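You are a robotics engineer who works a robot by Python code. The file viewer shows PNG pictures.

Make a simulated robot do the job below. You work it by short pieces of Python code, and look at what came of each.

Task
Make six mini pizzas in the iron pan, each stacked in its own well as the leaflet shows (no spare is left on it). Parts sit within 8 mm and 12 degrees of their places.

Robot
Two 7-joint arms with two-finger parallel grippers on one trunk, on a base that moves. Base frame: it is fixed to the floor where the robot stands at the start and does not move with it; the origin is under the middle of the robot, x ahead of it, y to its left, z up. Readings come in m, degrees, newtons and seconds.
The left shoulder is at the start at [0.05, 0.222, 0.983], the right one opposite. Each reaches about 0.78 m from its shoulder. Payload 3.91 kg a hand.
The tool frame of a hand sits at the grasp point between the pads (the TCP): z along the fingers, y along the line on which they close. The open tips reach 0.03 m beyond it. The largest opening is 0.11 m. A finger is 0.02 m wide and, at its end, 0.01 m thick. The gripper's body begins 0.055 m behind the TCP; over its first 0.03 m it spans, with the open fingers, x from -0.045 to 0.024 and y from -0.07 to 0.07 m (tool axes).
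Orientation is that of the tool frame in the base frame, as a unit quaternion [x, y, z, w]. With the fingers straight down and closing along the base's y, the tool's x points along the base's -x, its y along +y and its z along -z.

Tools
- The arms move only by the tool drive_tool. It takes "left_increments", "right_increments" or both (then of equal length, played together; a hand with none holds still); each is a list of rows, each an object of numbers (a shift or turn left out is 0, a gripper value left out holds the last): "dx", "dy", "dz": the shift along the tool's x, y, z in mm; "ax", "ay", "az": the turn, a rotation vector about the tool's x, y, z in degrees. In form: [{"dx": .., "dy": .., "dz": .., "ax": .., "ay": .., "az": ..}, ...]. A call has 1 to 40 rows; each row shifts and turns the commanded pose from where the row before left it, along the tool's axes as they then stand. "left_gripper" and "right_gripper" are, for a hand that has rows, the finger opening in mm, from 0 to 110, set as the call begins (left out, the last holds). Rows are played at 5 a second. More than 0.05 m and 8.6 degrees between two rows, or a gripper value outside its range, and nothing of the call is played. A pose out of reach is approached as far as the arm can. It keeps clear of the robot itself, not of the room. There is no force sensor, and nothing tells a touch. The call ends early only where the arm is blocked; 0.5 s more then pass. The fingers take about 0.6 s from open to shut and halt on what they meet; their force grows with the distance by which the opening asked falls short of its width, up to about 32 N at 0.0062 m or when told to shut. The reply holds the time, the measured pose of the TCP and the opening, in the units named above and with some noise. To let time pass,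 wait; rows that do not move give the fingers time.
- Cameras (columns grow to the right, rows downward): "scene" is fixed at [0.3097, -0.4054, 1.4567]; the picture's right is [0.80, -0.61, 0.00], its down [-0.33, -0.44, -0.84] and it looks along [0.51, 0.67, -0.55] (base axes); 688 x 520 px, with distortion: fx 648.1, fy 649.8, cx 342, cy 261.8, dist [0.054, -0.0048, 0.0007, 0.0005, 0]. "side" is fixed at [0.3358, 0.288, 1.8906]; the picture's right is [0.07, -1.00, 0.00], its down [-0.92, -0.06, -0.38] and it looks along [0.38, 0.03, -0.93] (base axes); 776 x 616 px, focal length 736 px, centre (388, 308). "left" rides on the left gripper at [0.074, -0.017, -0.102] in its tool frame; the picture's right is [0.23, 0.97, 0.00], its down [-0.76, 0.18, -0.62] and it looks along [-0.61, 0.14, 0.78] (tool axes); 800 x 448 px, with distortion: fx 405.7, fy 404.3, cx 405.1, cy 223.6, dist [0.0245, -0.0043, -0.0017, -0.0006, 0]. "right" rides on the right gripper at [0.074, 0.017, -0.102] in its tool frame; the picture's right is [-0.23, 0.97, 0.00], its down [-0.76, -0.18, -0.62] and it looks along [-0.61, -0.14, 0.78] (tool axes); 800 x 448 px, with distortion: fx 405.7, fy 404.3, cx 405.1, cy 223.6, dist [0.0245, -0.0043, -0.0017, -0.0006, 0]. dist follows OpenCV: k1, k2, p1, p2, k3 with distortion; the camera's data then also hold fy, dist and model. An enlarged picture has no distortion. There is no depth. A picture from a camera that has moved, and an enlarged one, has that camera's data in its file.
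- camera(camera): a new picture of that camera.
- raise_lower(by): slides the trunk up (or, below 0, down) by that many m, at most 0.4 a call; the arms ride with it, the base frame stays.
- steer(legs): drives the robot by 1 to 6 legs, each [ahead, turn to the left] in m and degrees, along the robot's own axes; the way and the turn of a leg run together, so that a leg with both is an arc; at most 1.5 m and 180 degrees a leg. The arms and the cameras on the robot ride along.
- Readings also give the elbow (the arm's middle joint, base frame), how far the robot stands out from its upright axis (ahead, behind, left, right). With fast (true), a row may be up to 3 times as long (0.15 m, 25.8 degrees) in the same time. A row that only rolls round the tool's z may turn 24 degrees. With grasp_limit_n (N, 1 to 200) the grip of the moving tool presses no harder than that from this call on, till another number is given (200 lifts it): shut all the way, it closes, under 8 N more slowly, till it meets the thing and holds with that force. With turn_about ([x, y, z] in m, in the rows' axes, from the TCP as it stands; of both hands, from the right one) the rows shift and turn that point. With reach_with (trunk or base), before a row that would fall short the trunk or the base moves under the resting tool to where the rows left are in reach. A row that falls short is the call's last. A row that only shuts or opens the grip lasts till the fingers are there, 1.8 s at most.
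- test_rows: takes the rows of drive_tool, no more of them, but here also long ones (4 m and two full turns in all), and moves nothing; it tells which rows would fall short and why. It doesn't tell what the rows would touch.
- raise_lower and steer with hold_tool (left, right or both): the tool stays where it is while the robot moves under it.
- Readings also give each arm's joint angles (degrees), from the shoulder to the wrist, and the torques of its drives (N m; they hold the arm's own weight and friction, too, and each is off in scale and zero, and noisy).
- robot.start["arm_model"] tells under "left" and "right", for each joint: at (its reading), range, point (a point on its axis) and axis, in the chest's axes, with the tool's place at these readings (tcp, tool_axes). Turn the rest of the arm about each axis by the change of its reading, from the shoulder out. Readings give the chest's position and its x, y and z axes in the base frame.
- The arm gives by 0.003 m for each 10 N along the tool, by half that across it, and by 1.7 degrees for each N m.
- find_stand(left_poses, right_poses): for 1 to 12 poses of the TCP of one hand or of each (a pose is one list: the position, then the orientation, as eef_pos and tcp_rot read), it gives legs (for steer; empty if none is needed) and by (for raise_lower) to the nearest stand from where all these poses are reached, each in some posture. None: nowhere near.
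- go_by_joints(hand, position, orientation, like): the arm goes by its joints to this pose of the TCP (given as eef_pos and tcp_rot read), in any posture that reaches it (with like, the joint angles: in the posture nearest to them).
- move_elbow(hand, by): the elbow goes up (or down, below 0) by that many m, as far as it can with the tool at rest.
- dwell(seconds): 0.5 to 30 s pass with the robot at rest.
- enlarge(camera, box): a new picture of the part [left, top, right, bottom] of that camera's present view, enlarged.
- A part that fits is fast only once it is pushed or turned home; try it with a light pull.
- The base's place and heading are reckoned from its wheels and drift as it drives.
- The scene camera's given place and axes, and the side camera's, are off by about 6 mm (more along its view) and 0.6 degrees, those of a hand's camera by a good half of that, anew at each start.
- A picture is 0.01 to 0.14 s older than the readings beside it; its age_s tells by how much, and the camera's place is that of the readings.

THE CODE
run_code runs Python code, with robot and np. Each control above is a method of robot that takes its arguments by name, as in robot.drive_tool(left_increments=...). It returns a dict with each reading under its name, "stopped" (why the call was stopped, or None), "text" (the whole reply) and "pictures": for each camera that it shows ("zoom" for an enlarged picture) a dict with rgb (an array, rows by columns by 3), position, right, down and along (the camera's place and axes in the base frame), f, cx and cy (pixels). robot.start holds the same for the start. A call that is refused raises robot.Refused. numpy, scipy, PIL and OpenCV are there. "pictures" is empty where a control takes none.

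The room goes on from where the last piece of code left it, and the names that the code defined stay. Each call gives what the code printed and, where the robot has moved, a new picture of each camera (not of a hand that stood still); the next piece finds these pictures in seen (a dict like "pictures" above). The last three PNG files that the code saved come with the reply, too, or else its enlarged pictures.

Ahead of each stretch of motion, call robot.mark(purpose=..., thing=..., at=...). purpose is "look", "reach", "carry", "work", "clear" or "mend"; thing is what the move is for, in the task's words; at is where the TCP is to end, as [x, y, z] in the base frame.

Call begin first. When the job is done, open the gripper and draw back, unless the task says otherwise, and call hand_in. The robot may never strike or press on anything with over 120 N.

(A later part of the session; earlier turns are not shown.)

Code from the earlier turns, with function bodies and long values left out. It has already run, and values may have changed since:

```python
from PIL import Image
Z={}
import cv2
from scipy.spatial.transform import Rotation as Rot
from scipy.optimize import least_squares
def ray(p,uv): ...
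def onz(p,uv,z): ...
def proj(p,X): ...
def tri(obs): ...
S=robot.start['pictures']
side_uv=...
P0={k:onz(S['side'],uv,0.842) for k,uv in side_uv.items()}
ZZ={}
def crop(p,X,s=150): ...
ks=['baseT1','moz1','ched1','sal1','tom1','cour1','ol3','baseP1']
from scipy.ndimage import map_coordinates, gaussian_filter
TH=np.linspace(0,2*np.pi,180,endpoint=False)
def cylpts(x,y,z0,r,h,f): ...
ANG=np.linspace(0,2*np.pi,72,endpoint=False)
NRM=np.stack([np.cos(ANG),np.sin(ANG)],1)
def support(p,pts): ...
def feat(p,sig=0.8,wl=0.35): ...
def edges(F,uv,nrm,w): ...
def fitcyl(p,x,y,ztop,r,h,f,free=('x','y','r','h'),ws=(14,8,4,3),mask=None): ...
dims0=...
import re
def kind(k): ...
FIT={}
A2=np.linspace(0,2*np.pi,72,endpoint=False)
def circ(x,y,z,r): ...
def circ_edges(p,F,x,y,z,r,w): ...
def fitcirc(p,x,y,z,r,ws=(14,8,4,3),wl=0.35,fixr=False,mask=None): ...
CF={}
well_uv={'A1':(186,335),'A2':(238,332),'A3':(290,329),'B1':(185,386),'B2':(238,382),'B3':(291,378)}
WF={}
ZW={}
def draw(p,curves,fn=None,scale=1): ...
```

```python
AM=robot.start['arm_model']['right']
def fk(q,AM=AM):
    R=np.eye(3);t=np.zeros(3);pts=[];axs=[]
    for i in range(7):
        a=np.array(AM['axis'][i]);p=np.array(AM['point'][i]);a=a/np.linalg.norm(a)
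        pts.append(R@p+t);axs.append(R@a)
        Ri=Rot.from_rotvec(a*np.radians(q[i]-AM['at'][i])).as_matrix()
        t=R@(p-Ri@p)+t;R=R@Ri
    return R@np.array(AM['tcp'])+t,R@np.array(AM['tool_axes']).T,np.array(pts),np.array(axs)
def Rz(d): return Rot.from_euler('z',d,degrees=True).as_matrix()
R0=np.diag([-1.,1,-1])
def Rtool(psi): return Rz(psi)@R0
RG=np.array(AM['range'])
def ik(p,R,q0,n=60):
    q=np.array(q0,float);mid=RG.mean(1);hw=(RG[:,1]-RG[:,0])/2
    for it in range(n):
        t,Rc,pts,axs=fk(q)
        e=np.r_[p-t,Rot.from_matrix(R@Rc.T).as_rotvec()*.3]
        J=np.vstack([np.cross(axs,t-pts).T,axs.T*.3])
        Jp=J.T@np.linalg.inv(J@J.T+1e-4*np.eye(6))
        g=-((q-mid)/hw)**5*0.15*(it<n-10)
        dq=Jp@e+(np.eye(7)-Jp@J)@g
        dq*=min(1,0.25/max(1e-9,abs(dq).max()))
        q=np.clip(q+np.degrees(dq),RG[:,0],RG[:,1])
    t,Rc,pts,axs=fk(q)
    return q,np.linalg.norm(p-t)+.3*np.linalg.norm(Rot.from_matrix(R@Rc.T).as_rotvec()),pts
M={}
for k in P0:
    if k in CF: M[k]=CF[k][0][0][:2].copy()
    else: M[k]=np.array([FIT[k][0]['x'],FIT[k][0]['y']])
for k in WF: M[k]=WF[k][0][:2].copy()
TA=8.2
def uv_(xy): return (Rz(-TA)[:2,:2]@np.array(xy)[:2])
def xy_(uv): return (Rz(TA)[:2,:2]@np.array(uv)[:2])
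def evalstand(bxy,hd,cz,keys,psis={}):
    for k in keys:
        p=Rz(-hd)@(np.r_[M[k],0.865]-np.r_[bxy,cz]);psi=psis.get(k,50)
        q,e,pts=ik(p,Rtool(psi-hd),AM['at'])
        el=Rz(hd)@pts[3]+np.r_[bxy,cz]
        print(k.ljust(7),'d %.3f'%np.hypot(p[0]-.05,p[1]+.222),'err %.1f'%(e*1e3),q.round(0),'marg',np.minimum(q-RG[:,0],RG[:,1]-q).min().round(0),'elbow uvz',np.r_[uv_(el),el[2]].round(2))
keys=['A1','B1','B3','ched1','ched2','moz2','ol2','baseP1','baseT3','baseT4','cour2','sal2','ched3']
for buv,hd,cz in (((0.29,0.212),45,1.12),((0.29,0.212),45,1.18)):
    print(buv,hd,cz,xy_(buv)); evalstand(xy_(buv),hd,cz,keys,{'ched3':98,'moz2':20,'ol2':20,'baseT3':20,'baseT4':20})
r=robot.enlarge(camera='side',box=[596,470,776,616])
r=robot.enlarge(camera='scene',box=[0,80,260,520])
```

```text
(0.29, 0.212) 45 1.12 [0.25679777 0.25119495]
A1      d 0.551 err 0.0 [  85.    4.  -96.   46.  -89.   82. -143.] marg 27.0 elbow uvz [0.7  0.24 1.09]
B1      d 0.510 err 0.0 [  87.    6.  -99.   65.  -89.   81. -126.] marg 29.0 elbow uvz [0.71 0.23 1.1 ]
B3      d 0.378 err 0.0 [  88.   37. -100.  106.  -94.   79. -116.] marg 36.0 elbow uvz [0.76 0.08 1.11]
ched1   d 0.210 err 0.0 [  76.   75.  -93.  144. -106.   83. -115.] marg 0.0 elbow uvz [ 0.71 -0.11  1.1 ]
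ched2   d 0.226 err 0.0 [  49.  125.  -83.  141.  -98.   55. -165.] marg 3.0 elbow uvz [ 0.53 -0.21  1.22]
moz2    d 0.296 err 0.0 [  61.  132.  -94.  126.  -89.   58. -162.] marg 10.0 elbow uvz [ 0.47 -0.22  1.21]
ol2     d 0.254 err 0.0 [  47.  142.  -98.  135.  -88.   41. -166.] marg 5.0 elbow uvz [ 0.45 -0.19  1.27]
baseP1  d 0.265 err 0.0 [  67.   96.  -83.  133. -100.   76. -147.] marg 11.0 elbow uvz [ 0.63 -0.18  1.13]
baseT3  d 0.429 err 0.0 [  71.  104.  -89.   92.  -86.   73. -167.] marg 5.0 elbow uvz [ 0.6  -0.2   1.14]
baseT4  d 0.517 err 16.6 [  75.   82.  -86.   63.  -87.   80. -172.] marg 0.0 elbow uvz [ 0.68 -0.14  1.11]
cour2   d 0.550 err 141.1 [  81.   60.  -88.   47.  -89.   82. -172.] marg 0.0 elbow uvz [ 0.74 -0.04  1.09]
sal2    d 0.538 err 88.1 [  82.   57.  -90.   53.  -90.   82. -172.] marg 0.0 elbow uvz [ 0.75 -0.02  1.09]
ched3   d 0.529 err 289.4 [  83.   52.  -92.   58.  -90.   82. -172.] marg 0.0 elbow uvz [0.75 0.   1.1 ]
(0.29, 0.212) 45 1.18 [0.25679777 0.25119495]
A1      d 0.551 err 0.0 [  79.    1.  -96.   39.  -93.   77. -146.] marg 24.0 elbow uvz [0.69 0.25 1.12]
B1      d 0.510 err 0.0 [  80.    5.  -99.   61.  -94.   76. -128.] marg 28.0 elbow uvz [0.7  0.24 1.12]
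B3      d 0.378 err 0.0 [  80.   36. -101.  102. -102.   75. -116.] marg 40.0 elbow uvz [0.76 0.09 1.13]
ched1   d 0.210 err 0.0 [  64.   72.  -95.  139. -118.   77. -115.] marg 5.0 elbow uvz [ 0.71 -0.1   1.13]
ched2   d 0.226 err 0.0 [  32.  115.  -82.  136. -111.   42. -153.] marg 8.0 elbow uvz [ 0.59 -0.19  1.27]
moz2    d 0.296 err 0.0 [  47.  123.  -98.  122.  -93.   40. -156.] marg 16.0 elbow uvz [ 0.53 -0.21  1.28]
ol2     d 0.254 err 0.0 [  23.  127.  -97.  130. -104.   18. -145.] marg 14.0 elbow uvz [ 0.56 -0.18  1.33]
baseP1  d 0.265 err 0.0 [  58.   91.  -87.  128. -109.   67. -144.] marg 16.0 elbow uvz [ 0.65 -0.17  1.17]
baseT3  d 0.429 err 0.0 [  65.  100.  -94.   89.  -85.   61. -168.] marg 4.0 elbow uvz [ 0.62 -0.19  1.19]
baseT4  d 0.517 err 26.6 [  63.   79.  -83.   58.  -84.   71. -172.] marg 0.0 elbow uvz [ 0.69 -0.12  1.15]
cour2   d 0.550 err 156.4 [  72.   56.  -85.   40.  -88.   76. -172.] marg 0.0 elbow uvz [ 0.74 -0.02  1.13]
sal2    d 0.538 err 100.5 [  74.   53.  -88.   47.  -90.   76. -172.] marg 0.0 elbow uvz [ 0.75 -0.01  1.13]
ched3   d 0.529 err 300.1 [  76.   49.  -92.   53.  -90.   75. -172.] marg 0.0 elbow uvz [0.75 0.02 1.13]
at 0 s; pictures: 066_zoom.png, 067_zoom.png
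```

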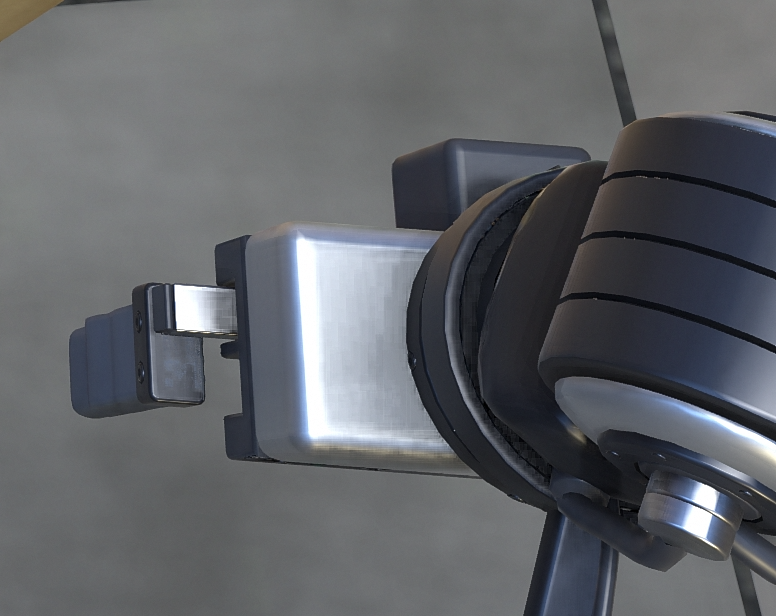

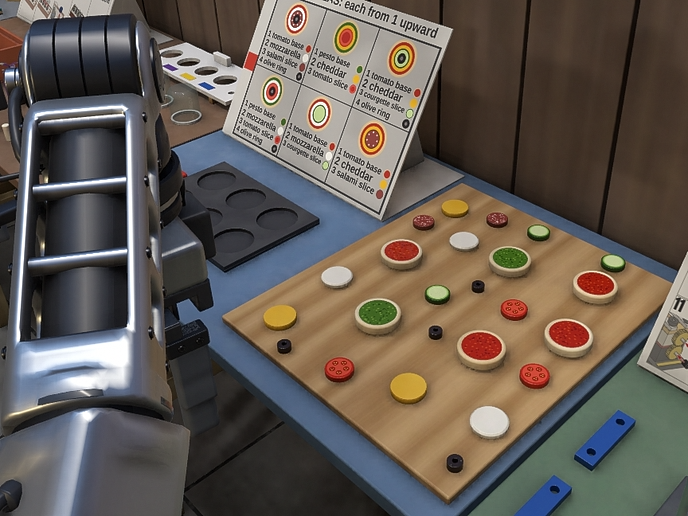

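```python
zg=r0=robot.enlarge(camera='side',box=[596,470,776,616])['pictures']['zoom']
T0=np.array(robot.start['right_eef_pos'])
for nm,uv,zs in [('housing bottom corner F',(217,245),(1.168,1.18)),('housing bottom corner B',(226,457),(1.168,1.18)),('housing top F',(298,226),(1.20,1.215,1.23)),('housing top B',(308,447),(1.20,1.215,1.23)),
  ('carrier outer',(133,288),(1.15,1.16)),('tip outer F',(69,331),(1.083,)),('tip outer B',(72,415),(1.083,)),('front block',(393,160),(1.17,1.19)),('front block top',(455,140),(1.21,1.23)),('flange',(407,345),(1.23,1.25))]:
    print(nm,[((onz(zg,uv,z)-T0)*1e3).round(0).tolist() for z in zs])
psis={'ched3':8,'baseT3':-12,'baseT4':-15,'cour2':-3,'sal2':0}
keys=['A1','B1','B3','ched1','ched2','moz2','ol2','baseP1','baseT3','baseT4','baseP2','cour2','sal2','ched3']
ps={k:psis.get(k,8) for k in keys}
for buv,hd,cz in (((0.29,0.212),45,1.16),((0.285,0.215),40,1.16)):
    print(buv,hd,cz,xy_(buv)); evalstand(xy_(buv),hd,cz,keys,ps)
```

```text
housing bottom corner F [[20.0, 58.0, 55.0], [18.0, 62.0, 67.0]]
housing bottom corner B [[-25.0, 59.0, 55.0], [-26.0, 63.0, 67.0]]
housing top F [[21.0, 51.0, 87.0], [19.0, 56.0, 102.0], [17.0, 62.0, 117.0]]
housing top B [[-24.0, 52.0, 87.0], [-25.0, 58.0, 102.0], [-26.0, 63.0, 117.0]]
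carrier outer [[11.0, 72.0, 37.0], [10.0, 75.0, 47.0]]
tip outer F [[7.0, 68.0, -30.0]]
tip outer B [[-13.0, 69.0, -30.0]]
front block [[41.0, 18.0, 57.0], [38.0, 26.0, 77.0]]
front block top [[40.0, 20.0, 97.0], [37.0, 28.0, 117.0]]
flange [[-5.0, 41.0, 117.0], [-7.0, 49.0, 137.0]]
(0.29, 0.212) 45 1.16 [0.25679777 0.25119495]
A1      d 0.551 err 0.0 [  81.    3.  -96.   42.  -91.   79. -103.] marg 26.0 elbow uvz [0.69 0.25 1.11]
B1      d 0.510 err 0.0 [ 82.   5. -99.  63. -92.  78. -85.] marg 28.0 elbow uvz [0.7  0.23 1.12]
B3      d 0.378 err 0.0 [  83.   36. -101.  104. -100.   77.  -74.] marg 38.0 elbow uvz [0.76 0.08 1.12]
ched1   d 0.210 err 0.0 [  67.   73.  -94.  141. -115.   79.  -73.] marg 3.0 elbow uvz [ 0.71 -0.1   1.12]
ched2   d 0.226 err 0.0 [  52.  118.  -93.  138. -107.   52. -118.] marg 6.0 elbow uvz [ 0.55 -0.21  1.24]
moz2    d 0.296 err 0.0 [  54.  126.  -98.  123.  -92.   47. -147.] marg 21.0 elbow uvz [ 0.51 -0.22  1.25]
ol2     d 0.254 err 0.0 [  35.  133. -101.  132.  -97.   27. -144.] marg 12.0 elbow uvz [ 0.51 -0.19  1.31]
baseP1  d 0.265 err 0.0 [  63.   93.  -88.  130. -106.   70. -103.] marg 14.0 elbow uvz [ 0.65 -0.17  1.16]
baseT3  d 0.429 err 0.0 [  68.  101.  -93.   90.  -85.   65. -135.] marg 37.0 elbow uvz [ 0.61 -0.19  1.17]
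baseT4  d 0.517 err 0.0 [  70.   80.  -88.   60.  -84.   73. -141.] marg 31.0 elbow uvz [ 0.69 -0.13  1.14]
baseP2  d 0.466 err 0.0 [  72.   77.  -88.   79.  -91.   74. -141.] marg 31.0 elbow uvz [ 0.7  -0.12  1.14]
cour2   d 0.550 err 0.0 [  76.   58.  -89.   43.  -87.   77. -148.] marg 24.0 elbow uvz [ 0.74 -0.03  1.12]
sal2    d 0.538 err 0.0 [  77.   55.  -90.   50.  -89.   77. -140.] marg 32.0 elbow uvz [ 0.75 -0.01  1.12]
ched3   d 0.529 err 0.0 [  79.   50.  -92.   54.  -90.   77. -139.] marg 33.0 elbow uvz [0.75 0.01 1.12]
(0.285, 0.215) 40 1.16 [0.25142101 0.25345114]
A1      d 0.572 err 0.0 [  80.  -10.  -94.   24.  -92.   80. -113.] marg 13.0 elbow uvz [0.65 0.26 1.11]
B1      d 0.529 err 0.0 [ 81.  -2. -98.  54. -92.  79. -91.] marg 21.0 elbow uvz [0.68 0.23 1.11]
B3      d 0.399 err 0.0 [  83.   30. -101.   99.  -98.   77.  -78.] marg 38.0 elbow uvz [0.74 0.08 1.12]
ched1   d 0.232 err 0.0 [  71.   67.  -96.  136. -112.   80.  -76.] marg 8.0 elbow uvz [ 0.69 -0.11  1.11]
ched2   d 0.239 err 0.0 [  55.  111.  -90.  135. -106.   59. -119.] marg 9.0 elbow uvz [ 0.54 -0.23  1.21]
moz2    d 0.304 err 0.0 [  57.  119.  -94.  122.  -94.   53. -145.] marg 22.0 elbow uvz [ 0.5  -0.23  1.23]
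ol2     d 0.258 err 0.0 [  45.  128.  -97.  131.  -98.   40. -143.] marg 13.0 elbow uvz [ 0.47 -0.22  1.28]
baseP1  d 0.284 err 0.0 [  67.   85.  -89.  126. -105.   73. -105.] marg 18.0 elbow uvz [ 0.64 -0.18  1.14]
baseT3  d 0.442 err 0.0 [  68.   93.  -89.   86.  -87.   69. -135.] marg 37.0 elbow uvz [ 0.61 -0.2   1.16]
baseT4  d 0.532 err 0.0 [  73.   70.  -88.   53.  -86.   75. -143.] marg 29.0 elbow uvz [ 0.69 -0.12  1.13]
baseP2  d 0.484 err 0.0 [  75.   68.  -90.   73.  -91.   76. -143.] marg 29.0 elbow uvz [ 0.69 -0.11  1.13]
cour2   d 0.569 err 0.0 [  77.   44.  -89.   27.  -87.   79. -154.] marg 18.0 elbow uvz [0.73 0.   1.11]
sal2    d 0.558 err 0.0 [  78.   43.  -90.   37.  -88.   78. -146.] marg 26.0 elbow uvz [0.74 0.01 1.11]
ched3   d 0.550 err 0.0 [  79.   39.  -92.   43.  -90.   78. -144.] marg 28.0 elbow uvz [0.74 0.03 1.11]
at 0 s; pictures: 068_zoom.png
```

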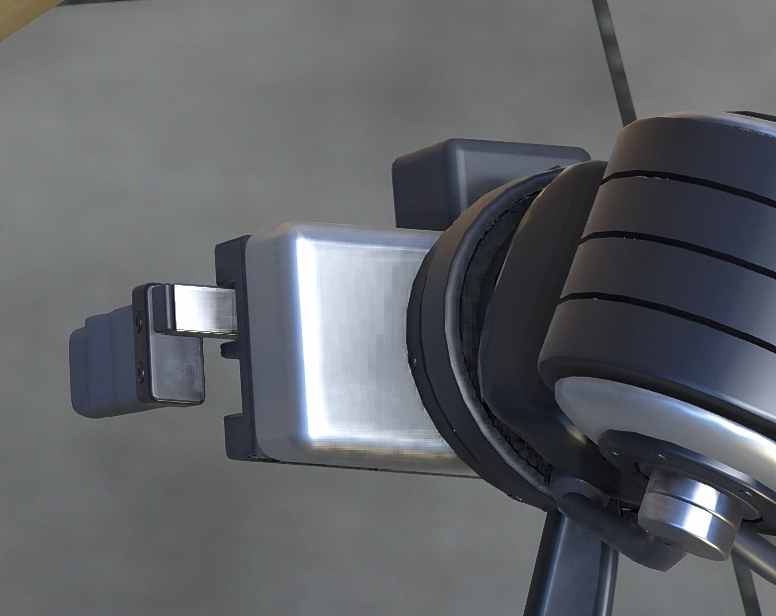

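```python
goal=xy_((0.284,0.212))-np.array([0.0,0.0018]); hd=np.degrees(np.arctan2(goal[1],goal[0])); dist=np.linalg.norm(goal)
print(goal,hd,dist)
endT=np.r_[goal,0]+Rz(hd)@np.array([0.4032,-0.0062,1.1127+0.165])
robot.mark(purpose='reach',thing='the pizza parts on the board',at=endT.round(3).tolist())
r=robot.raise_lower(by=0.165); print(r['stopped'])
r=robot.steer(legs=[[0,round(float(hd),1)]]); print(r['text'])
```

```text
[0.25085912 0.24853918] 44.733836351842896 0.35313173031993406
None
time_s: 5.2
left_eef_pos: [0.0713, 0.4271, 1.2963]
left_tcp_rot: [-0.373, 0.928, 0.0, 0.0]
left_gripper_width: 0.1099
left_joint angles: [-11.7, 141.8, 44.0, 87.2, 142.6, -108.1, 32.9]
left_joint torques: [7.5, 4.57, 3.81, -4.51, -0.09, -0.12, -0.04]
left_elbow: [-0.1913, 0.365, 1.3823]
right_eef_pos: [0.297, 0.274, 1.2775]
right_tcp_rot: [-0.372, 0.928, 0.0, 0.0]
right_gripper_width: 0.1099
right_joint angles: [128.6, 5.7, -83.5, 61.6, -58.3, 115.4, -114.6]
right_joint torques: [10.9, 2.23, 4.73, -1.98, 0.09, -0.02, -0.1]
right_elbow: [0.3625, 0.0258, 1.3365]
trunk travel left (down, up): [-0.389, 0.093]
robot x, y, heading: [0.0005, -0.0003, 43.8]
stands out: [0.448, 0.293, 0.47, 0.298]
chest position: [0.0007, -0.0009, 1.1464]
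chest axes: [[0.7226, 0.6913, -0.0001], [-0.6913, 0.7226, 0.0004], [0.0003, -0.0002, 1.0]]
at 5 s; pictures: scene, right, left, side
```

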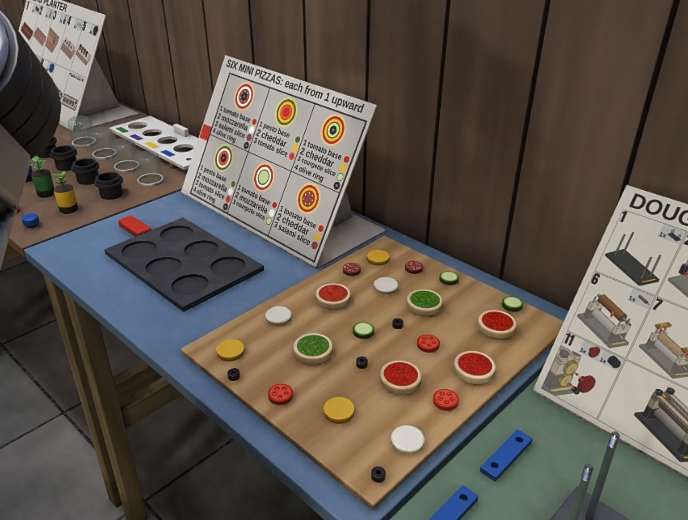

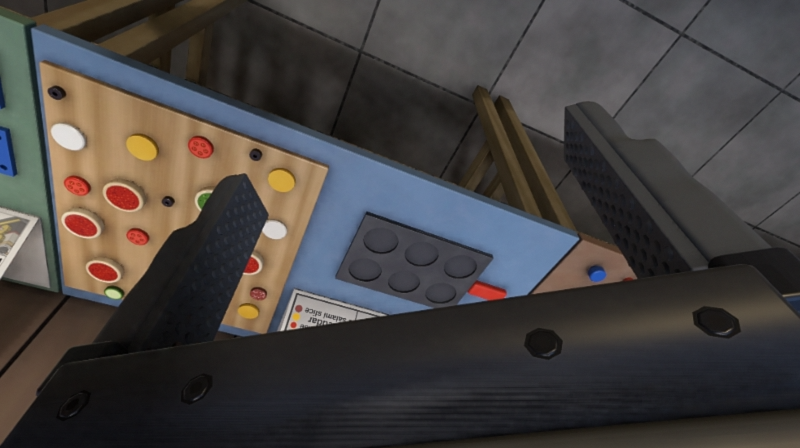

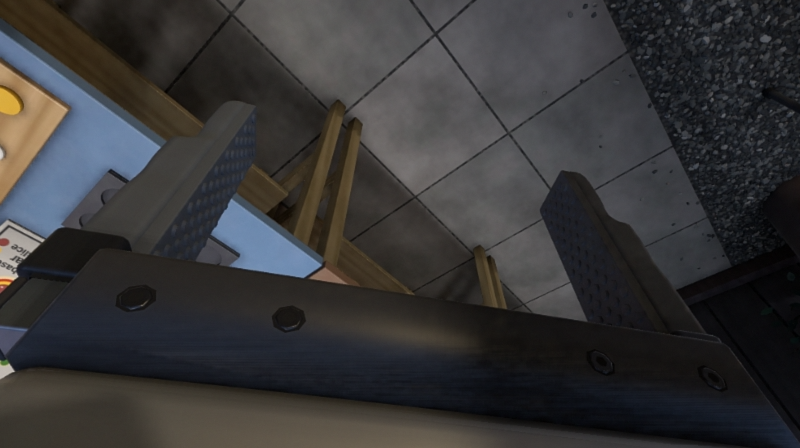

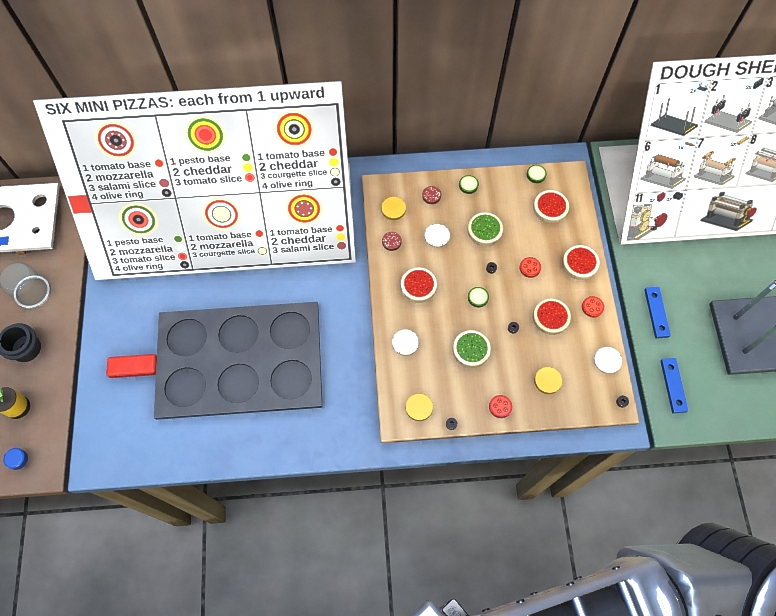

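```python
V={}
V['turn']=(r,robot.enlarge(camera='right',box=[0,0,400,224])['pictures']['zoom'],robot.enlarge(camera='right',box=[220,130,560,320])['pictures']['zoom'])
ZWs={}
for k in WF:
    u,v=proj(S['scene'],WF[k][0])[0]
    ZWs[k]=robot.enlarge(camera='scene',box=[int(u-57),int(v-43),int(u-57)+115,int(v-43)+87])['pictures']['zoom']
r=robot.steer(legs=[[0.353,1.5]]); print(r['text'])
Image.fromarray(ZWs['B2']['rgb']).save('w.png')
```

```text
time_s: 7.3
left_eef_pos: [0.3131, 0.6764, 1.295]
left_tcp_rot: [-0.387, 0.922, -0.001, -0.001]
left_gripper_width: 0.1099
left_joint angles: [-11.8, 141.8, 44.0, 87.1, 142.6, -108.2, 32.9]
left_joint torques: [8.53, 4.39, 3.93, -4.56, -0.04, -0.15, -0.06]
left_elbow: [0.0514, 0.6035, 1.3812]
right_eef_pos: [0.5425, 0.5291, 1.2766]
right_tcp_rot: [-0.386, 0.922, -0.001, -0.002]
right_gripper_width: 0.1099
right_joint angles: [128.6, 5.7, -83.5, 61.5, -58.3, 115.4, -114.6]
right_joint torques: [12.44, 1.59, 4.46, -2.34, 0.08, 0.07, -0.01]
right_elbow: [0.6162, 0.2841, 1.3356]
trunk travel left (down, up): [-0.389, 0.093]
robot x, y, heading: [0.255, 0.2427, 45.4]
stands out: [0.451, 0.293, 0.47, 0.298]
chest position: [0.255, 0.2454, 1.1478]
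chest axes: [[0.7025, 0.7117, -0.0019], [-0.7117, 0.7025, 0.0001], [0.0014, 0.0013, 1.0]]
at 7 s; pictures: scene, right, left, side, w.png
```

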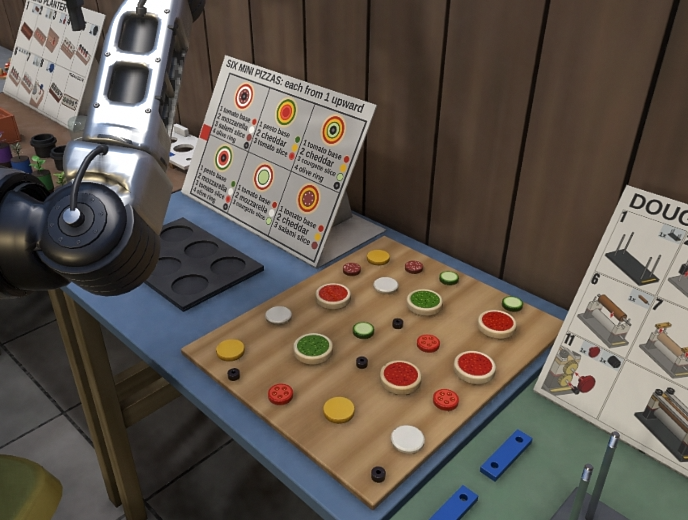

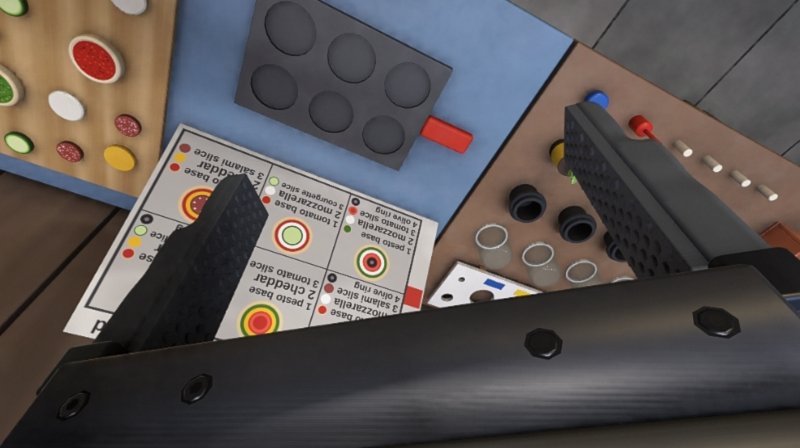

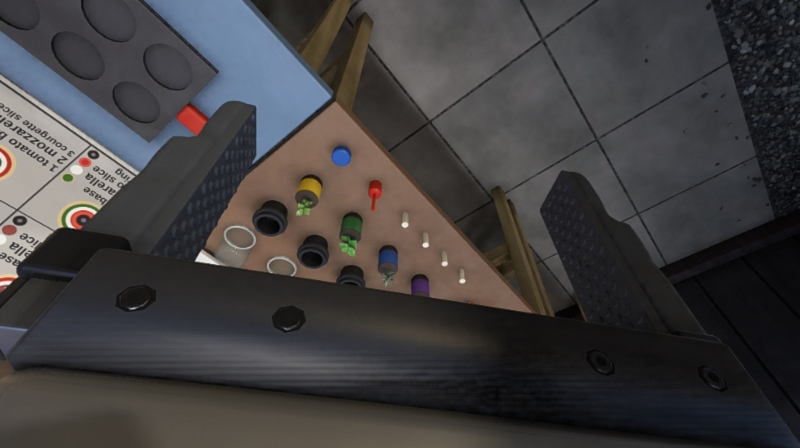

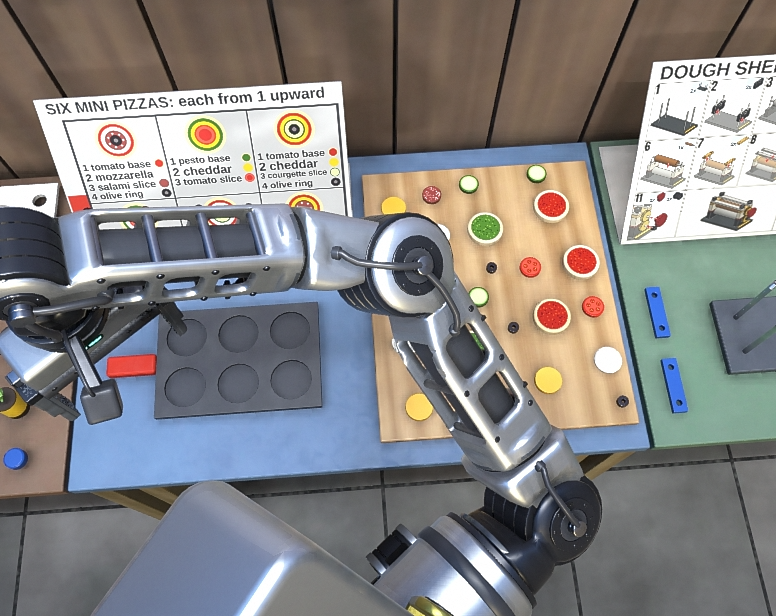

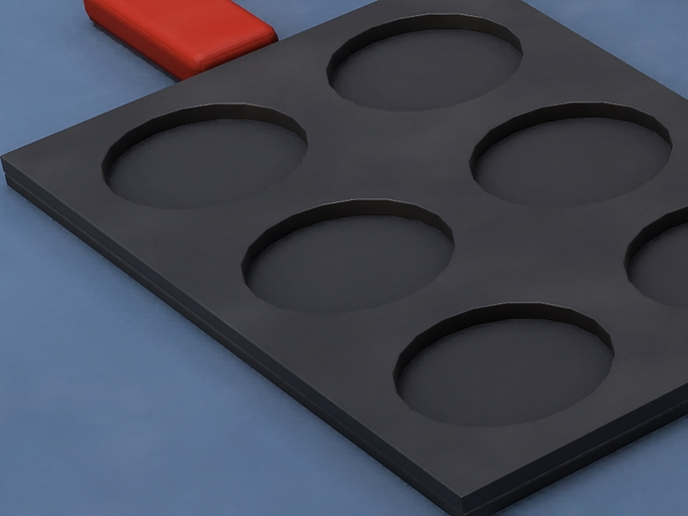

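```python
st=robot.camera(camera='right'); print(st['text'][:400])
fa=robot.enlarge(camera='right',box=[170,150,330,240])['pictures']['zoom']
fb=robot.enlarge(camera='right',box=[530,85,700,181])['pictures']['zoom']
def pose(r): return np.array(r['right_eef_pos']),Rot.from_quat(r['right_tcp_rot']).as_matrix()
pc=st['pictures']['right']; print({a:b for a,b in pc.items() if a!='rgb'})
T,R=pose(r)
print(R.T@(pc['position']-T),R.T@pc['right'],R.T@pc['down'],R.T@pc['along'])
for p,s,fn in((fa,-1,'fa.png'),(fb,1,'fb.png')):
    loc=np.array([[x,s*y,z] for x in(-.01,.01) for y in(.055,.065) for z in np.linspace(0,.03,16)])
    draw(p,[T+loc@R.T],fn,1.5)
```

```text
taken
{'position': array([0.4789, 0.489 , 1.3795]), 'right': array([-0.5346,  0.8451, -0.0013]), 'down': array([0.6625, 0.42  , 0.6202]), 'along': array([ 0.5246,  0.3307, -0.7845]), 'f': 405.7, 'cx': 405.1, 'cy': 223.6, 'fy': 404.3, 'dist': array([ 0.0245, -0.0043, -0.0017, -0.0006,  0.    ]), 'model': 'radial', 'age_s': 0.023}
[ 0.07365771  0.01714078 -0.10257736] [-0.22693868  0.97390538 -0.00000551] [-0.76134695 -0.17744976 -0.62355167] [-0.60722932 -0.14144727  0.78183958]
at 7 s; pictures: fa.png, fb.png
```

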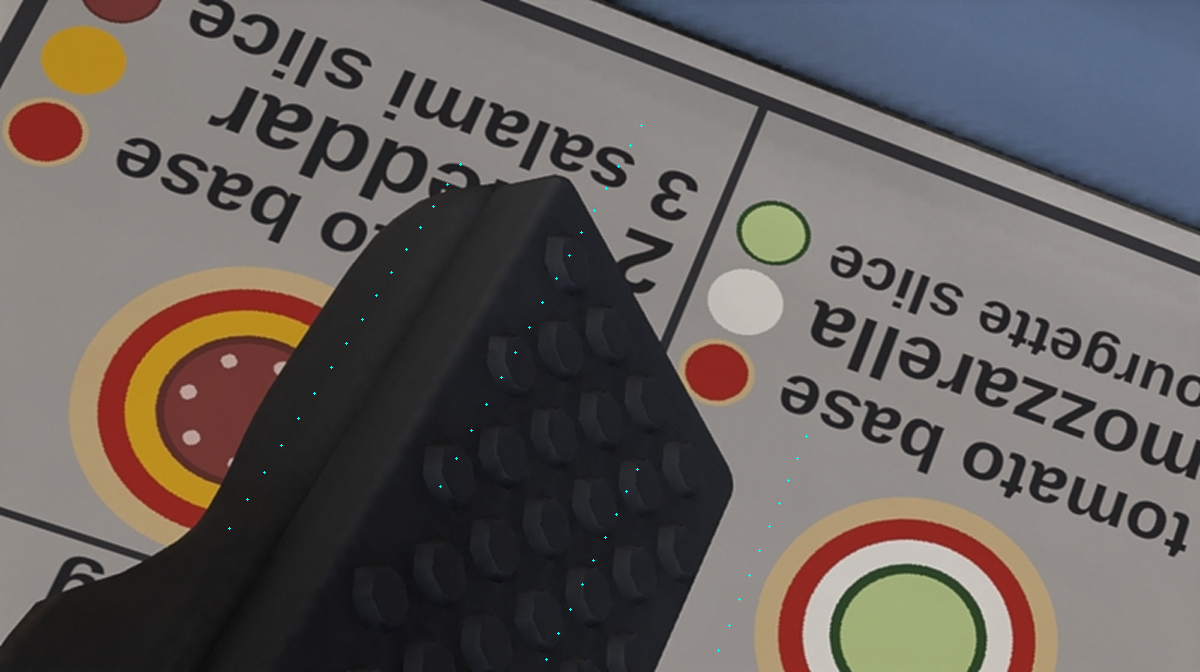

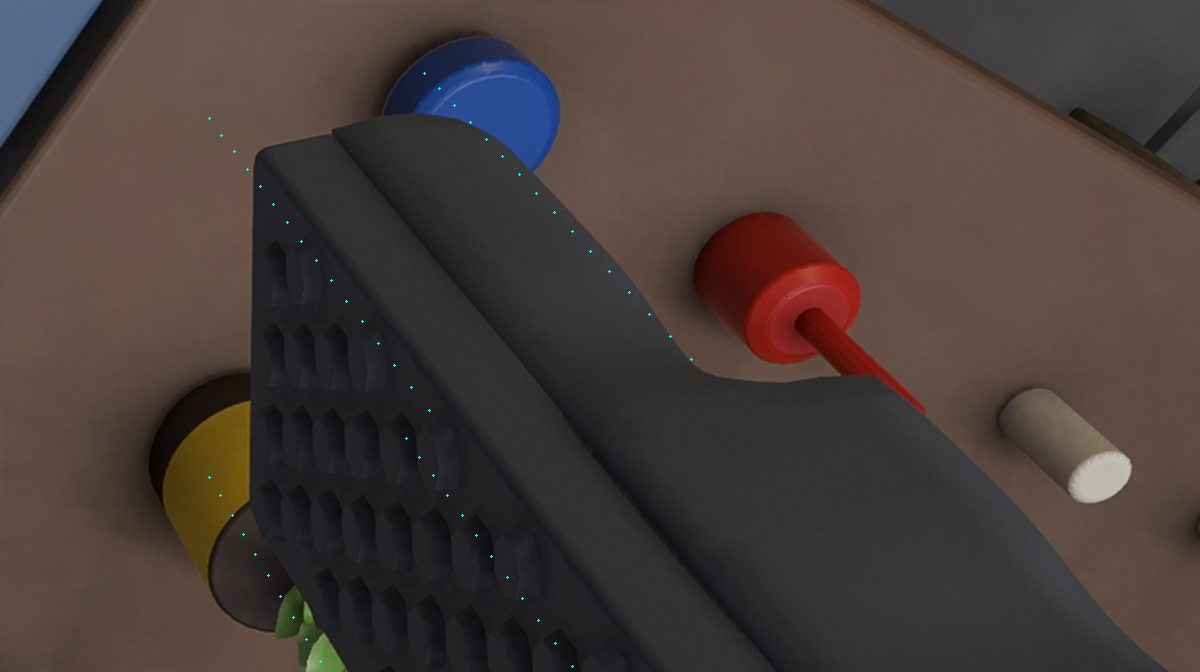

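```python
CAMp=np.array([0.074,0.017,-0.102]); CAMR=None
def camavg(n=8):
    ps=[robot.camera(camera='right')['pictures']['right'] for _ in range(n)]
    pos=np.array([p['position'] for p in ps]); Rs=Rot.from_matrix([np.stack([p['right'],p['down'],p['along']],1) for p in ps])
    m=Rs.mean()
    return ps[-1],pos.mean(0),m.as_matrix(),pos.std(0),np.degrees((Rs*m.inv()).as_rotvec().std(0))
p,pos,Rc,sp,sr=camavg(); print(pos,sp,sr)
print(list(st.keys()))
for rr in (robot.start,V['turn'][0],r):
    T,R=pose(rr);pc=rr['pictures']['right'] if rr.get('pictures') else None
    if pc: print(R.T@(pc['position']-T),R.T@pc['right'],R.T@pc['down'],R.T@pc['along'])
print(r['right_tcp_rot'],r['right_eef_pos'])
```

```text
[0.4789 0.489  1.3795] [0. 0. 0.] [0. 0. 0.]
['stopped', 'text', 'taken', 'pictures']
[ 0.0736  0.0154 -0.1025] [-0.2269  0.974   0.0001] [-0.7616 -0.1774 -0.6234] [-0.6072 -0.1415  0.7819]
[-0.386, 0.922, -0.001, -0.002] [0.5425, 0.5291, 1.2766]
at 7 s; pictures: none, as the robot has not moved
```

```python
CR=np.array([[-0.2269,0.974,0],[-0.7616,-0.1774,-0.6234],[-0.6072,-0.1415,0.7819]]).T
CR=Rot.from_matrix(CR).as_matrix(); CP=np.array([0.0736,0.0168,-0.1024])
def camR(p): return Rot.from_matrix(np.stack([p['right'],p['down'],p['along']],1)).as_matrix()
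def withpose(p,pos,R):
    q=dict(p);q['position']=pos;q['right'],q['down'],q['along']=R[:,0],R[:,1],R[:,2];return q
bases=[k for k in P0 if kind(k)=='base']; wells=list(WF)
# parameter store (mm, degrees)
PAR={'side':np.zeros(6),'scene':np.zeros(6),'mount':np.zeros(6),'z':np.array([832.,844.5]),'r':np.array([30.6,23.35])}
for k in bases+wells: PAR[k]=M[k]*1e3
VIEWS={}   # name -> nominal (pos,R) of the hand camera
OBS=[]     # (view, feature, picture-intrinsics, edge points, normals)
def campose(view,P):
    if view in('side','scene'):
        d=P[view];R=camR(S[view]); Rd=Rot.from_rotvec(d[3:],degrees=True).as_matrix()
        return np.array(S[view]['position'])+d[:3]/1e3,Rd@R
    pos,R=VIEWS[view]; Rt=R@CR.T; T=pos-Rt@CP
    d=P.get('v_'+view,np.zeros(6)); T=T+d[:3]/1e3; Rt=Rot.from_rotvec(d[3:],degrees=True).as_matrix()@Rt
    m=P['mount']
    return T+Rt@(CP+m[:3]/1e3), Rt@Rot.from_rotvec(m[3:],degrees=True).as_matrix()@CR
def cal(p,view,P=None): return withpose(p,*campose(view,P or PAR))
def fgeom(k,P):
    i=0 if k in wells else 1
    return P[k][0]/1e3,P[k][1]/1e3,P['z'][i]/1e3,P['r'][i]/1e3
def addobs(view,k,p,ws=(14,8,4,3),init=None,mask=None):
    q=cal(p,view); x,y,z,r=fgeom(k,PAR)
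    if init is not None: x,y=init
    wl=1 if k in wells else .35
    c,rr,e=fitcirc(q,x,y,z,r,ws=ws,wl=wl,mask=mask)
    ed,n,g=circ_edges(q,feat(p,wl=wl),*c,rr,2.5)
    dev=((proj(q,circ(*c,rr))-ed)*n).sum(1); ok=abs(dev)<1.6
    if mask is not None: ok&=mask(ed)
    intr={a:p[a] for a in('f','cx','cy')}
    OBS.append((view,k,intr,ed,n,ok))
    return ((c[:2]-np.array(fgeom(k,PAR)[:2]))*1e3).round(1),round(rr*2e3,1),round(e,2),int(ok.sum())
for k in bases:
    print(k,addobs('side',k,ZZ[k]['side'],ws=(4,3)),addobs('scene',k,ZZ[k]['scene'],init=CF[k][1][0][:2],ws=(4,3)))
for k in wells:
    print(k,addobs('side',k,ZW[k],ws=(4,3)),addobs('scene',k,ZWs[k],init=M[k]+[.003,.003],ws=(8,5,3)))
def newview(name):
    p=robot.camera(camera='right')['pictures']['right']; VIEWS[name]=(np.array(p['position']),camR(p)); PAR['v_'+name]=np.zeros(6); return p
def zoomon(p,view,X,rad,minw=140):
    q=cal(p,view); uv=proj(q,circ(*X,rad)); lo,hi=uv.min(0),uv.max(0); c=(lo+hi)/2
    h=max((hi-lo)[1]*1.5,(hi-lo)[0]*1.5*448/800,minw*448/800); w=h*800/448
    l=np.clip(c[0]-w/2,0,800-w);t=np.clip(c[1]-h/2,0,448-h)
    return robot.enlarge(camera='right',box=[int(l),int(t),int(l+w),int(t+h)])['pictures']['zoom']
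p1=newview('h1')
draw(cal(p1,'h1'),[circ(*fgeom(k,PAR)) for k in bases+wells],'o.png',1.6);
```

```text
baseT1 (array([0., 0.]), np.float64(46.7), 0.23, 72) (array([3.3, 3.5]), np.float64(46.7), 0.12, 72)
baseT2 (array([0., 0.]), np.float64(46.8), 0.24, 72) (array([3.9, 3.8]), np.float64(46.8), 0.01, 72)
baseT3 (array([0., 0.]), np.float64(46.7), 0.05, 72) (array([3.5, 4. ]), np.float64(46.7), 0.24, 72)
baseT4 (array([0., 0.]), np.float64(46.7), 0.04, 72) (array([3. , 4.1]), np.float64(46.6), 0.21, 72)
baseP1 (array([0., 0.]), np.float64(46.8), 0.03, 72) (array([3.7, 3.4]), np.float64(46.8), 0.18, 72)
baseP2 (array([0., 0.]), np.float64(46.8), 0.23, 72) (array([3. , 3.7]), np.float64(46.7), 0.04, 72)
A1 (array([-0.,  0.]), np.float64(61.1), 0.29, 72) (array([2. , 0.1]), np.float64(60.6), 0.24, 72)
A2 (array([0., 0.]), np.float64(61.1), 0.26, 72) (array([2.2, 0.2]), np.float64(60.6), 0.25, 72)
A3 (array([0., 0.]), np.float64(61.2), 0.26, 72) (array([2.4, 0.3]), np.float64(60.6), 0.26, 72)
B1 (array([-0.,  0.]), np.float64(61.2), 0.28, 72) (array([ 2.2, -0.1]), np.float64(60.7), 0.25, 71)
B2 (array([0., 0.]), np.float64(61.2), 0.3, 72) (array([ 2.5, -0. ]), np.float64(60.7), 0.26, 72)
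B3 (array([-0.,  0.]), np.float64(61.3), 0.28, 72) (array([2.7, 0.1]), np.float64(60.7), 0.29, 72)
at 7 s; pictures: o.png
```

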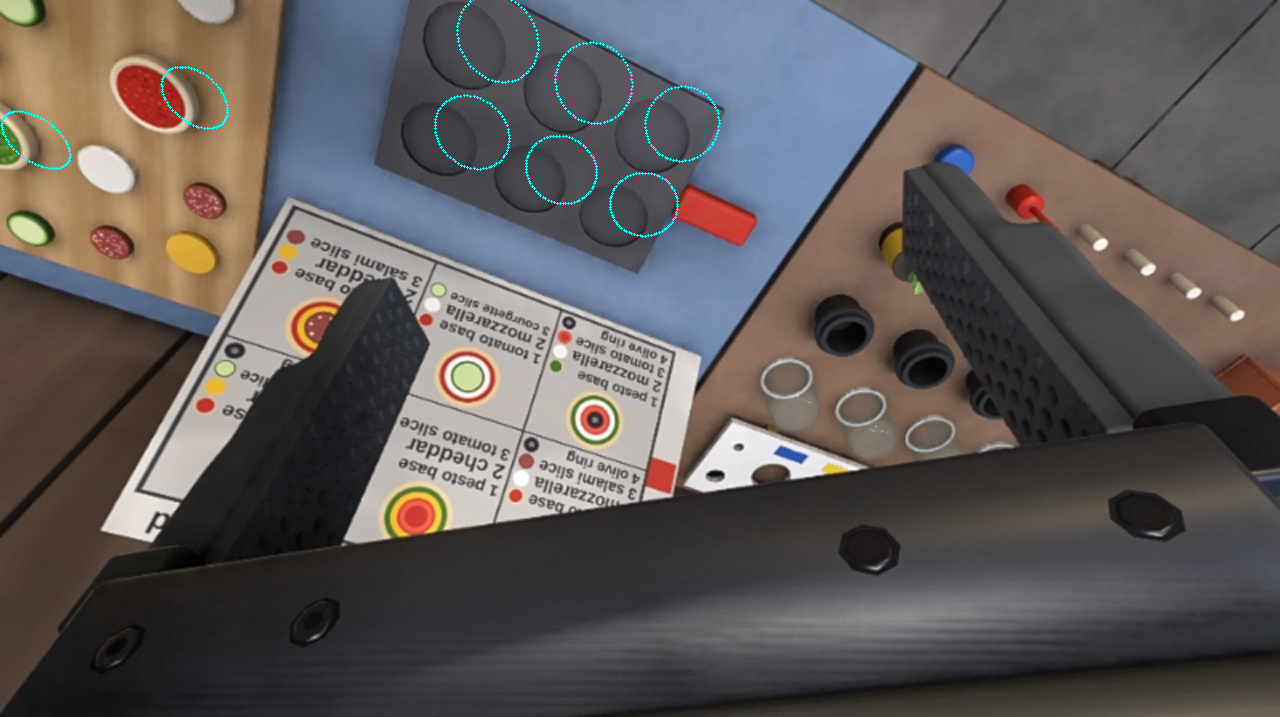

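```python
h1uv={'B3':(290,28),'B2':(351,57),'B1':(407,85),'A3':(274,87),'A2':(331,112),'A1':(383,134),'baseT1':(95,59)}
for k,uv in h1uv.items():
    X=onz(cal(p1,'h1'),uv,fgeom(k,PAR)[2]); z=zoomon(p1,'h1',X,0.031)
    print(k,addobs('h1',k,z,init=X[:2],ws=(10,6,4,3)))
def BA(verbose=True):
    keys=list(PAR); sizes=[len(PAR[k]) for k in keys]; x0=np.concatenate([PAR[k] for k in keys])
    def unpack(x):
        P={};i=0
        for k,s in zip(keys,sizes): P[k]=x[i:i+s];i+=s
        return P
    def res(x,detail=False):
        P=unpack(x);out=[];cp={}
        for view,k,intr,ed,n,ok in OBS:
            if view not in cp: cp[view]=campose(view,P)
            q=withpose(intr,*cp[view]); g=fgeom(k,P)
            uv=proj(q,circ(*g)); d=((uv-ed)*n).sum(1)
            # reduce to the offset and size of the outline, in px of a plain picture
            Aa=np.c_[n,np.ones(len(n))][ok]; c=np.linalg.lstsq(Aa,d[ok],rcond=None)[0]*(736 if view=='side' else 648 if view=='scene' else 405)/intr['f']
            out.append(c/np.array([.06,.06,.15]) if view in('side','scene') else c/np.array([.2,.2,.3]))
        if detail: return out
        out.append(P['side']/[40,40,8,.7,.7,4]);out.append(P['scene']/[40,40,8,.7,.7,4]);out.append(P['mount']/[2.5,2.5,2.5,.3,.3,.3])
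        for v in VIEWS: out.append(P['v_'+v]/[.5,.5,.5,.1,.1,.1])
        out+= [f(P) for f in EXTRA]
        return np.concatenate(out)
    s=least_squares(res,x0,loss='soft_l1',f_scale=2,x_scale='jac')
    PAR.update(unpack(s.x)); sd=unpack(np.sqrt(np.diag(np.linalg.inv(s.jac.T@s.jac))))
    if verbose:
        for k in PAR:
            if verbose==2 or k in('side','scene','mount','z','r','tip','A1','B3','baseT1','baseT4') or k.startswith('v_'): print(k.ljust(7),PAR[k].round(2),'+-',sd[k].round(2))
        print('rms',np.sqrt(np.mean(s.fun**2)).round(2),'worst',[(o[0],o[1],c.round(1).tolist()) for o,c in zip(OBS,res(s.x,True)) if abs(c).max()>2.5])
EXTRA=[]
BA()
```

```text
B3 (array([ 18.9, -19. ]), np.float64(62.5), 0.47, 72)
B2 (array([ 20.7, -17. ]), np.float64(62.6), 0.3, 72)
B1 (array([ 22.6, -15. ]), np.float64(62.6), 0.37, 72)
A3 (array([ 20.9, -20.8]), np.float64(62.5), 0.28, 72)
A2 (array([ 22.8, -18.8]), np.float64(62.4), 0.25, 72)
A1 (array([ 24.7, -16.7]), np.float64(62.4), 0.23, 72)
baseT1 (array([ 18.1, -28.4]), np.float64(47.9), 0.23, 72)
side    [10.2  -7.52 -1.25  0.08 -0.18 -1.46] +- [5.33 4.92 7.5  0.12 0.2  0.32]
scene   [-11.87   8.51  11.61  -0.09  -0.13  -1.69] +- [ 6.82 14.12  3.42  0.07  0.05  0.33]
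mount   [-0.01 -0.01  0.81  0.03  0.05 -0.02] +- [2.49 2.49 2.49 0.19 0.24 0.3 ]
z       [853.8 868.5] +- [9.56 9.35]
r       [29.95 22.89] +- [0.48 0.37]
baseT1  [809.31 255.07] +- [6.18 4.94]
baseT4  [955.72  47.58] +- [8.45 7.86]
A1      [712.32 599.61] +- [4.93 3.73]
B3      [653.69 437.24] +- [4.24 3.19]
v_h1    [ 0.   -0.   -0.03 -0.    0.    0.  ] +- [0.5 0.5 0.5 0.1 0.1 0.1]
rms 0.22 worst []
at 7 s; pictures: 098_zoom.png, 099_zoom.png, 100_zoom.png
```

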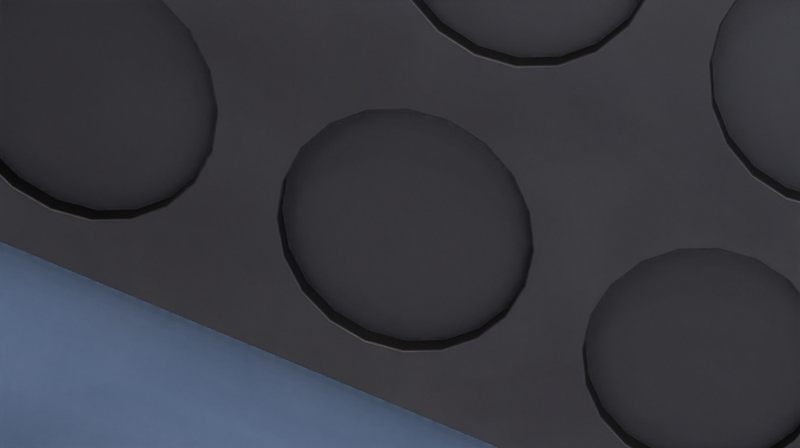

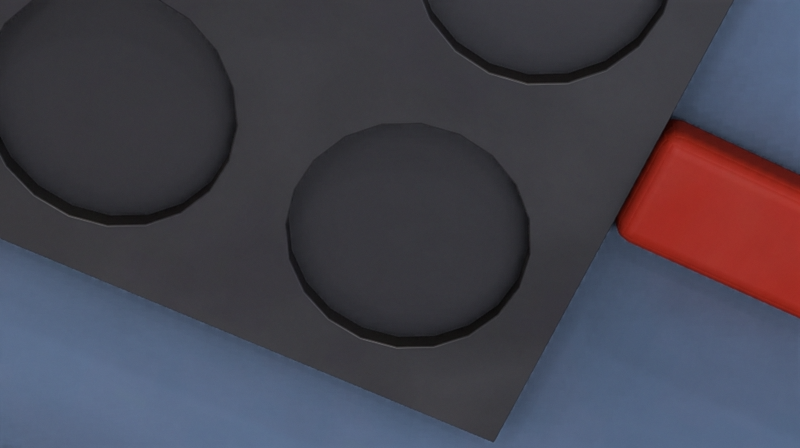

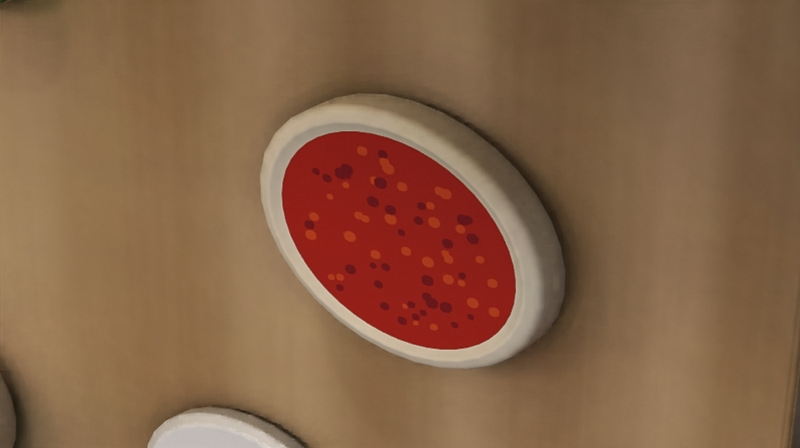

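```python
def psi_of(R): return np.degrees(np.arctan2(-R[1,0],-R[0,0]))
T,R=pose(r); CMD={'p':T.copy(),'psi':45.4}
LOG=[]
def bez(ctrl,n=400):
    from math import comb
    c=np.array(ctrl,float);m=len(c)-1;s=np.linspace(0,1,n)[:,None]
    return sum(comb(m,i)*s**i*(1-s)**(m-i)*c[i] for i in range(m+1))
def timed(path,psi0,psi1,vmax=.21,a0=.45,a1=.22):
    d=np.r_[0,np.cumsum(np.linalg.norm(np.diff(path,axis=0),axis=1))];L=d[-1]
    s=np.linspace(0,L,600);sm=(s[1:]+s[:-1])/2
    v=np.minimum(vmax,np.minimum(np.sqrt(2*a0*sm),np.sqrt(2*a1*(L-sm))))
    t=np.r_[0,np.cumsum(np.diff(s)/v)]
    n=max(2,int(np.ceil(t[-1]/.2)))
    while True:
        si=np.interp(np.linspace(0,t[-1],n+1),t,s)
        P=np.stack([np.interp(si,d,path[:,i]) for i in range(3)],1)
        w=si/L; w=w*w*(3-2*w); ps=psi0+(psi1-psi0)*w
        if abs(np.diff(ps)).max()<8.2: return P,ps
        n+=1
def rows_of(P,ps):
    rows=[]
    for i in range(1,len(P)):
        d=Rtool(ps[i-1]).T@(P[i]-P[i-1])*1e3
        rows.append({'dx':round(float(d[0]),3),'dy':round(float(d[1]),3),'dz':round(float(d[2]),3),'az':round(float(-(ps[i]-ps[i-1])),3)})
    return rows
def plan(ctrl,psi=None,**kw):
    psi=CMD['psi'] if psi is None else psi
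    P,ps=timed(bez([CMD['p']]+list(ctrl)),CMD['psi'],psi,**kw); return P,ps,rows_of(P,ps)
def report(r):
    T,R=pose(r); tilt=np.degrees(np.arccos(min(1,-R[2,2])))
    print('t %.1f'%r['time_s'],'stopped',r['stopped'],'| tcp',T.round(4),'err',((T-CMD['p'])*1e3).round(1),'dpsi %.2f tilt %.2f'%(psi_of(R)-CMD['psi'],tilt),'| open %.1f'%(r['right_gripper_width']*1e3),'| q',np.round(r['right_joint angles']).astype(int),'elbow',np.round(r['right_elbow'],2),'chest z',r['chest position'][2])
    LOG.append((CMD['p'].copy(),CMD['psi'],T,R))
def go(ctrl,psi=None,grip=None,limit=None,test=True,**kw):
    global r
    P,ps,rows=plan(ctrl,psi,**kw)
    a={'right_increments':rows}
    if grip is not None:a['right_gripper']=grip
    if limit is not None:a['grasp_limit_n']=limit
    r=robot.drive_tool(**a); CMD['p']=P[-1].copy();CMD['psi']=float(ps[-1]); report(r)
    if r['stopped']: print(r['text']); raise RuntimeError('stopped')
    return r
ctrl=[[0.60,0.49,1.15],[0.68,0.42,1.04]]
P,ps,rows=plan(ctrl,15); print(len(rows)); t=robot.test_rows(right_increments=rows); print(t['text']); print(t.keys())
```

```text
11
every row is in reach
dict_keys(['stopped', 'text', 'every row is in reach', 'pictures'])
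at 7 s; pictures: scene, side
```

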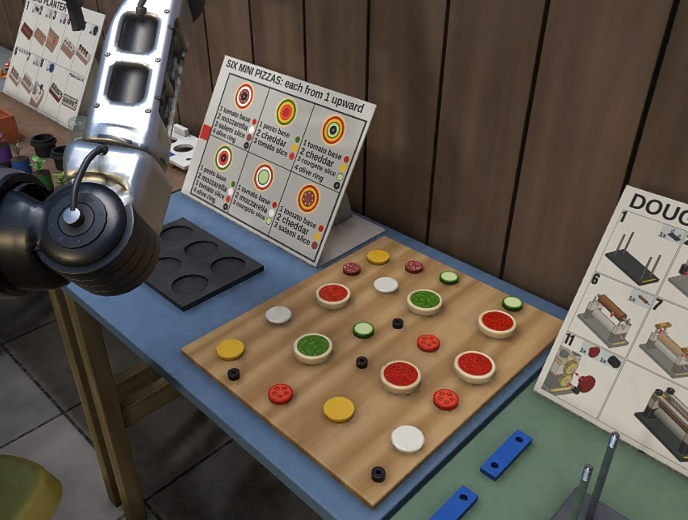

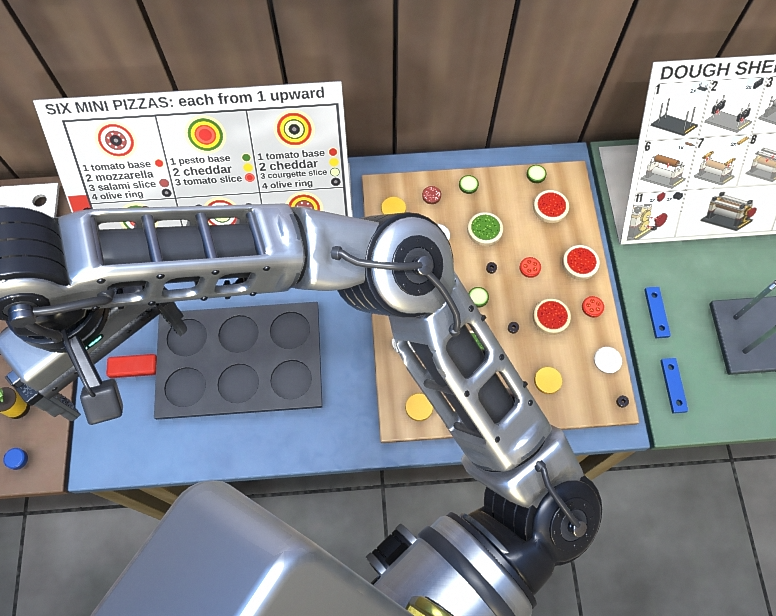

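```python
robot.mark(purpose='reach',thing='tomato base',at=[0.812,0.253,0.88])
go([[0.58,0.49,1.13],[0.635,0.43,1.03]],20,grip=68)
p2=newview('h2')
draw(cal(p2,'h2'),[circ(*fgeom(k,PAR)) for k in bases+wells],'o.png',1.6);
```

```text
t 9.8 stopped None | tcp [0.6341 0.4275 1.0315] err [-0.9 -2.5  1.5] dpsi -0.08 tilt 0.34 | open 68.2 | q [ 116   40 -107  111  -71   84  -88] elbow [0.73 0.16 1.25] chest z 1.1462
at 10 s; pictures: scene, right, side, o.png
```

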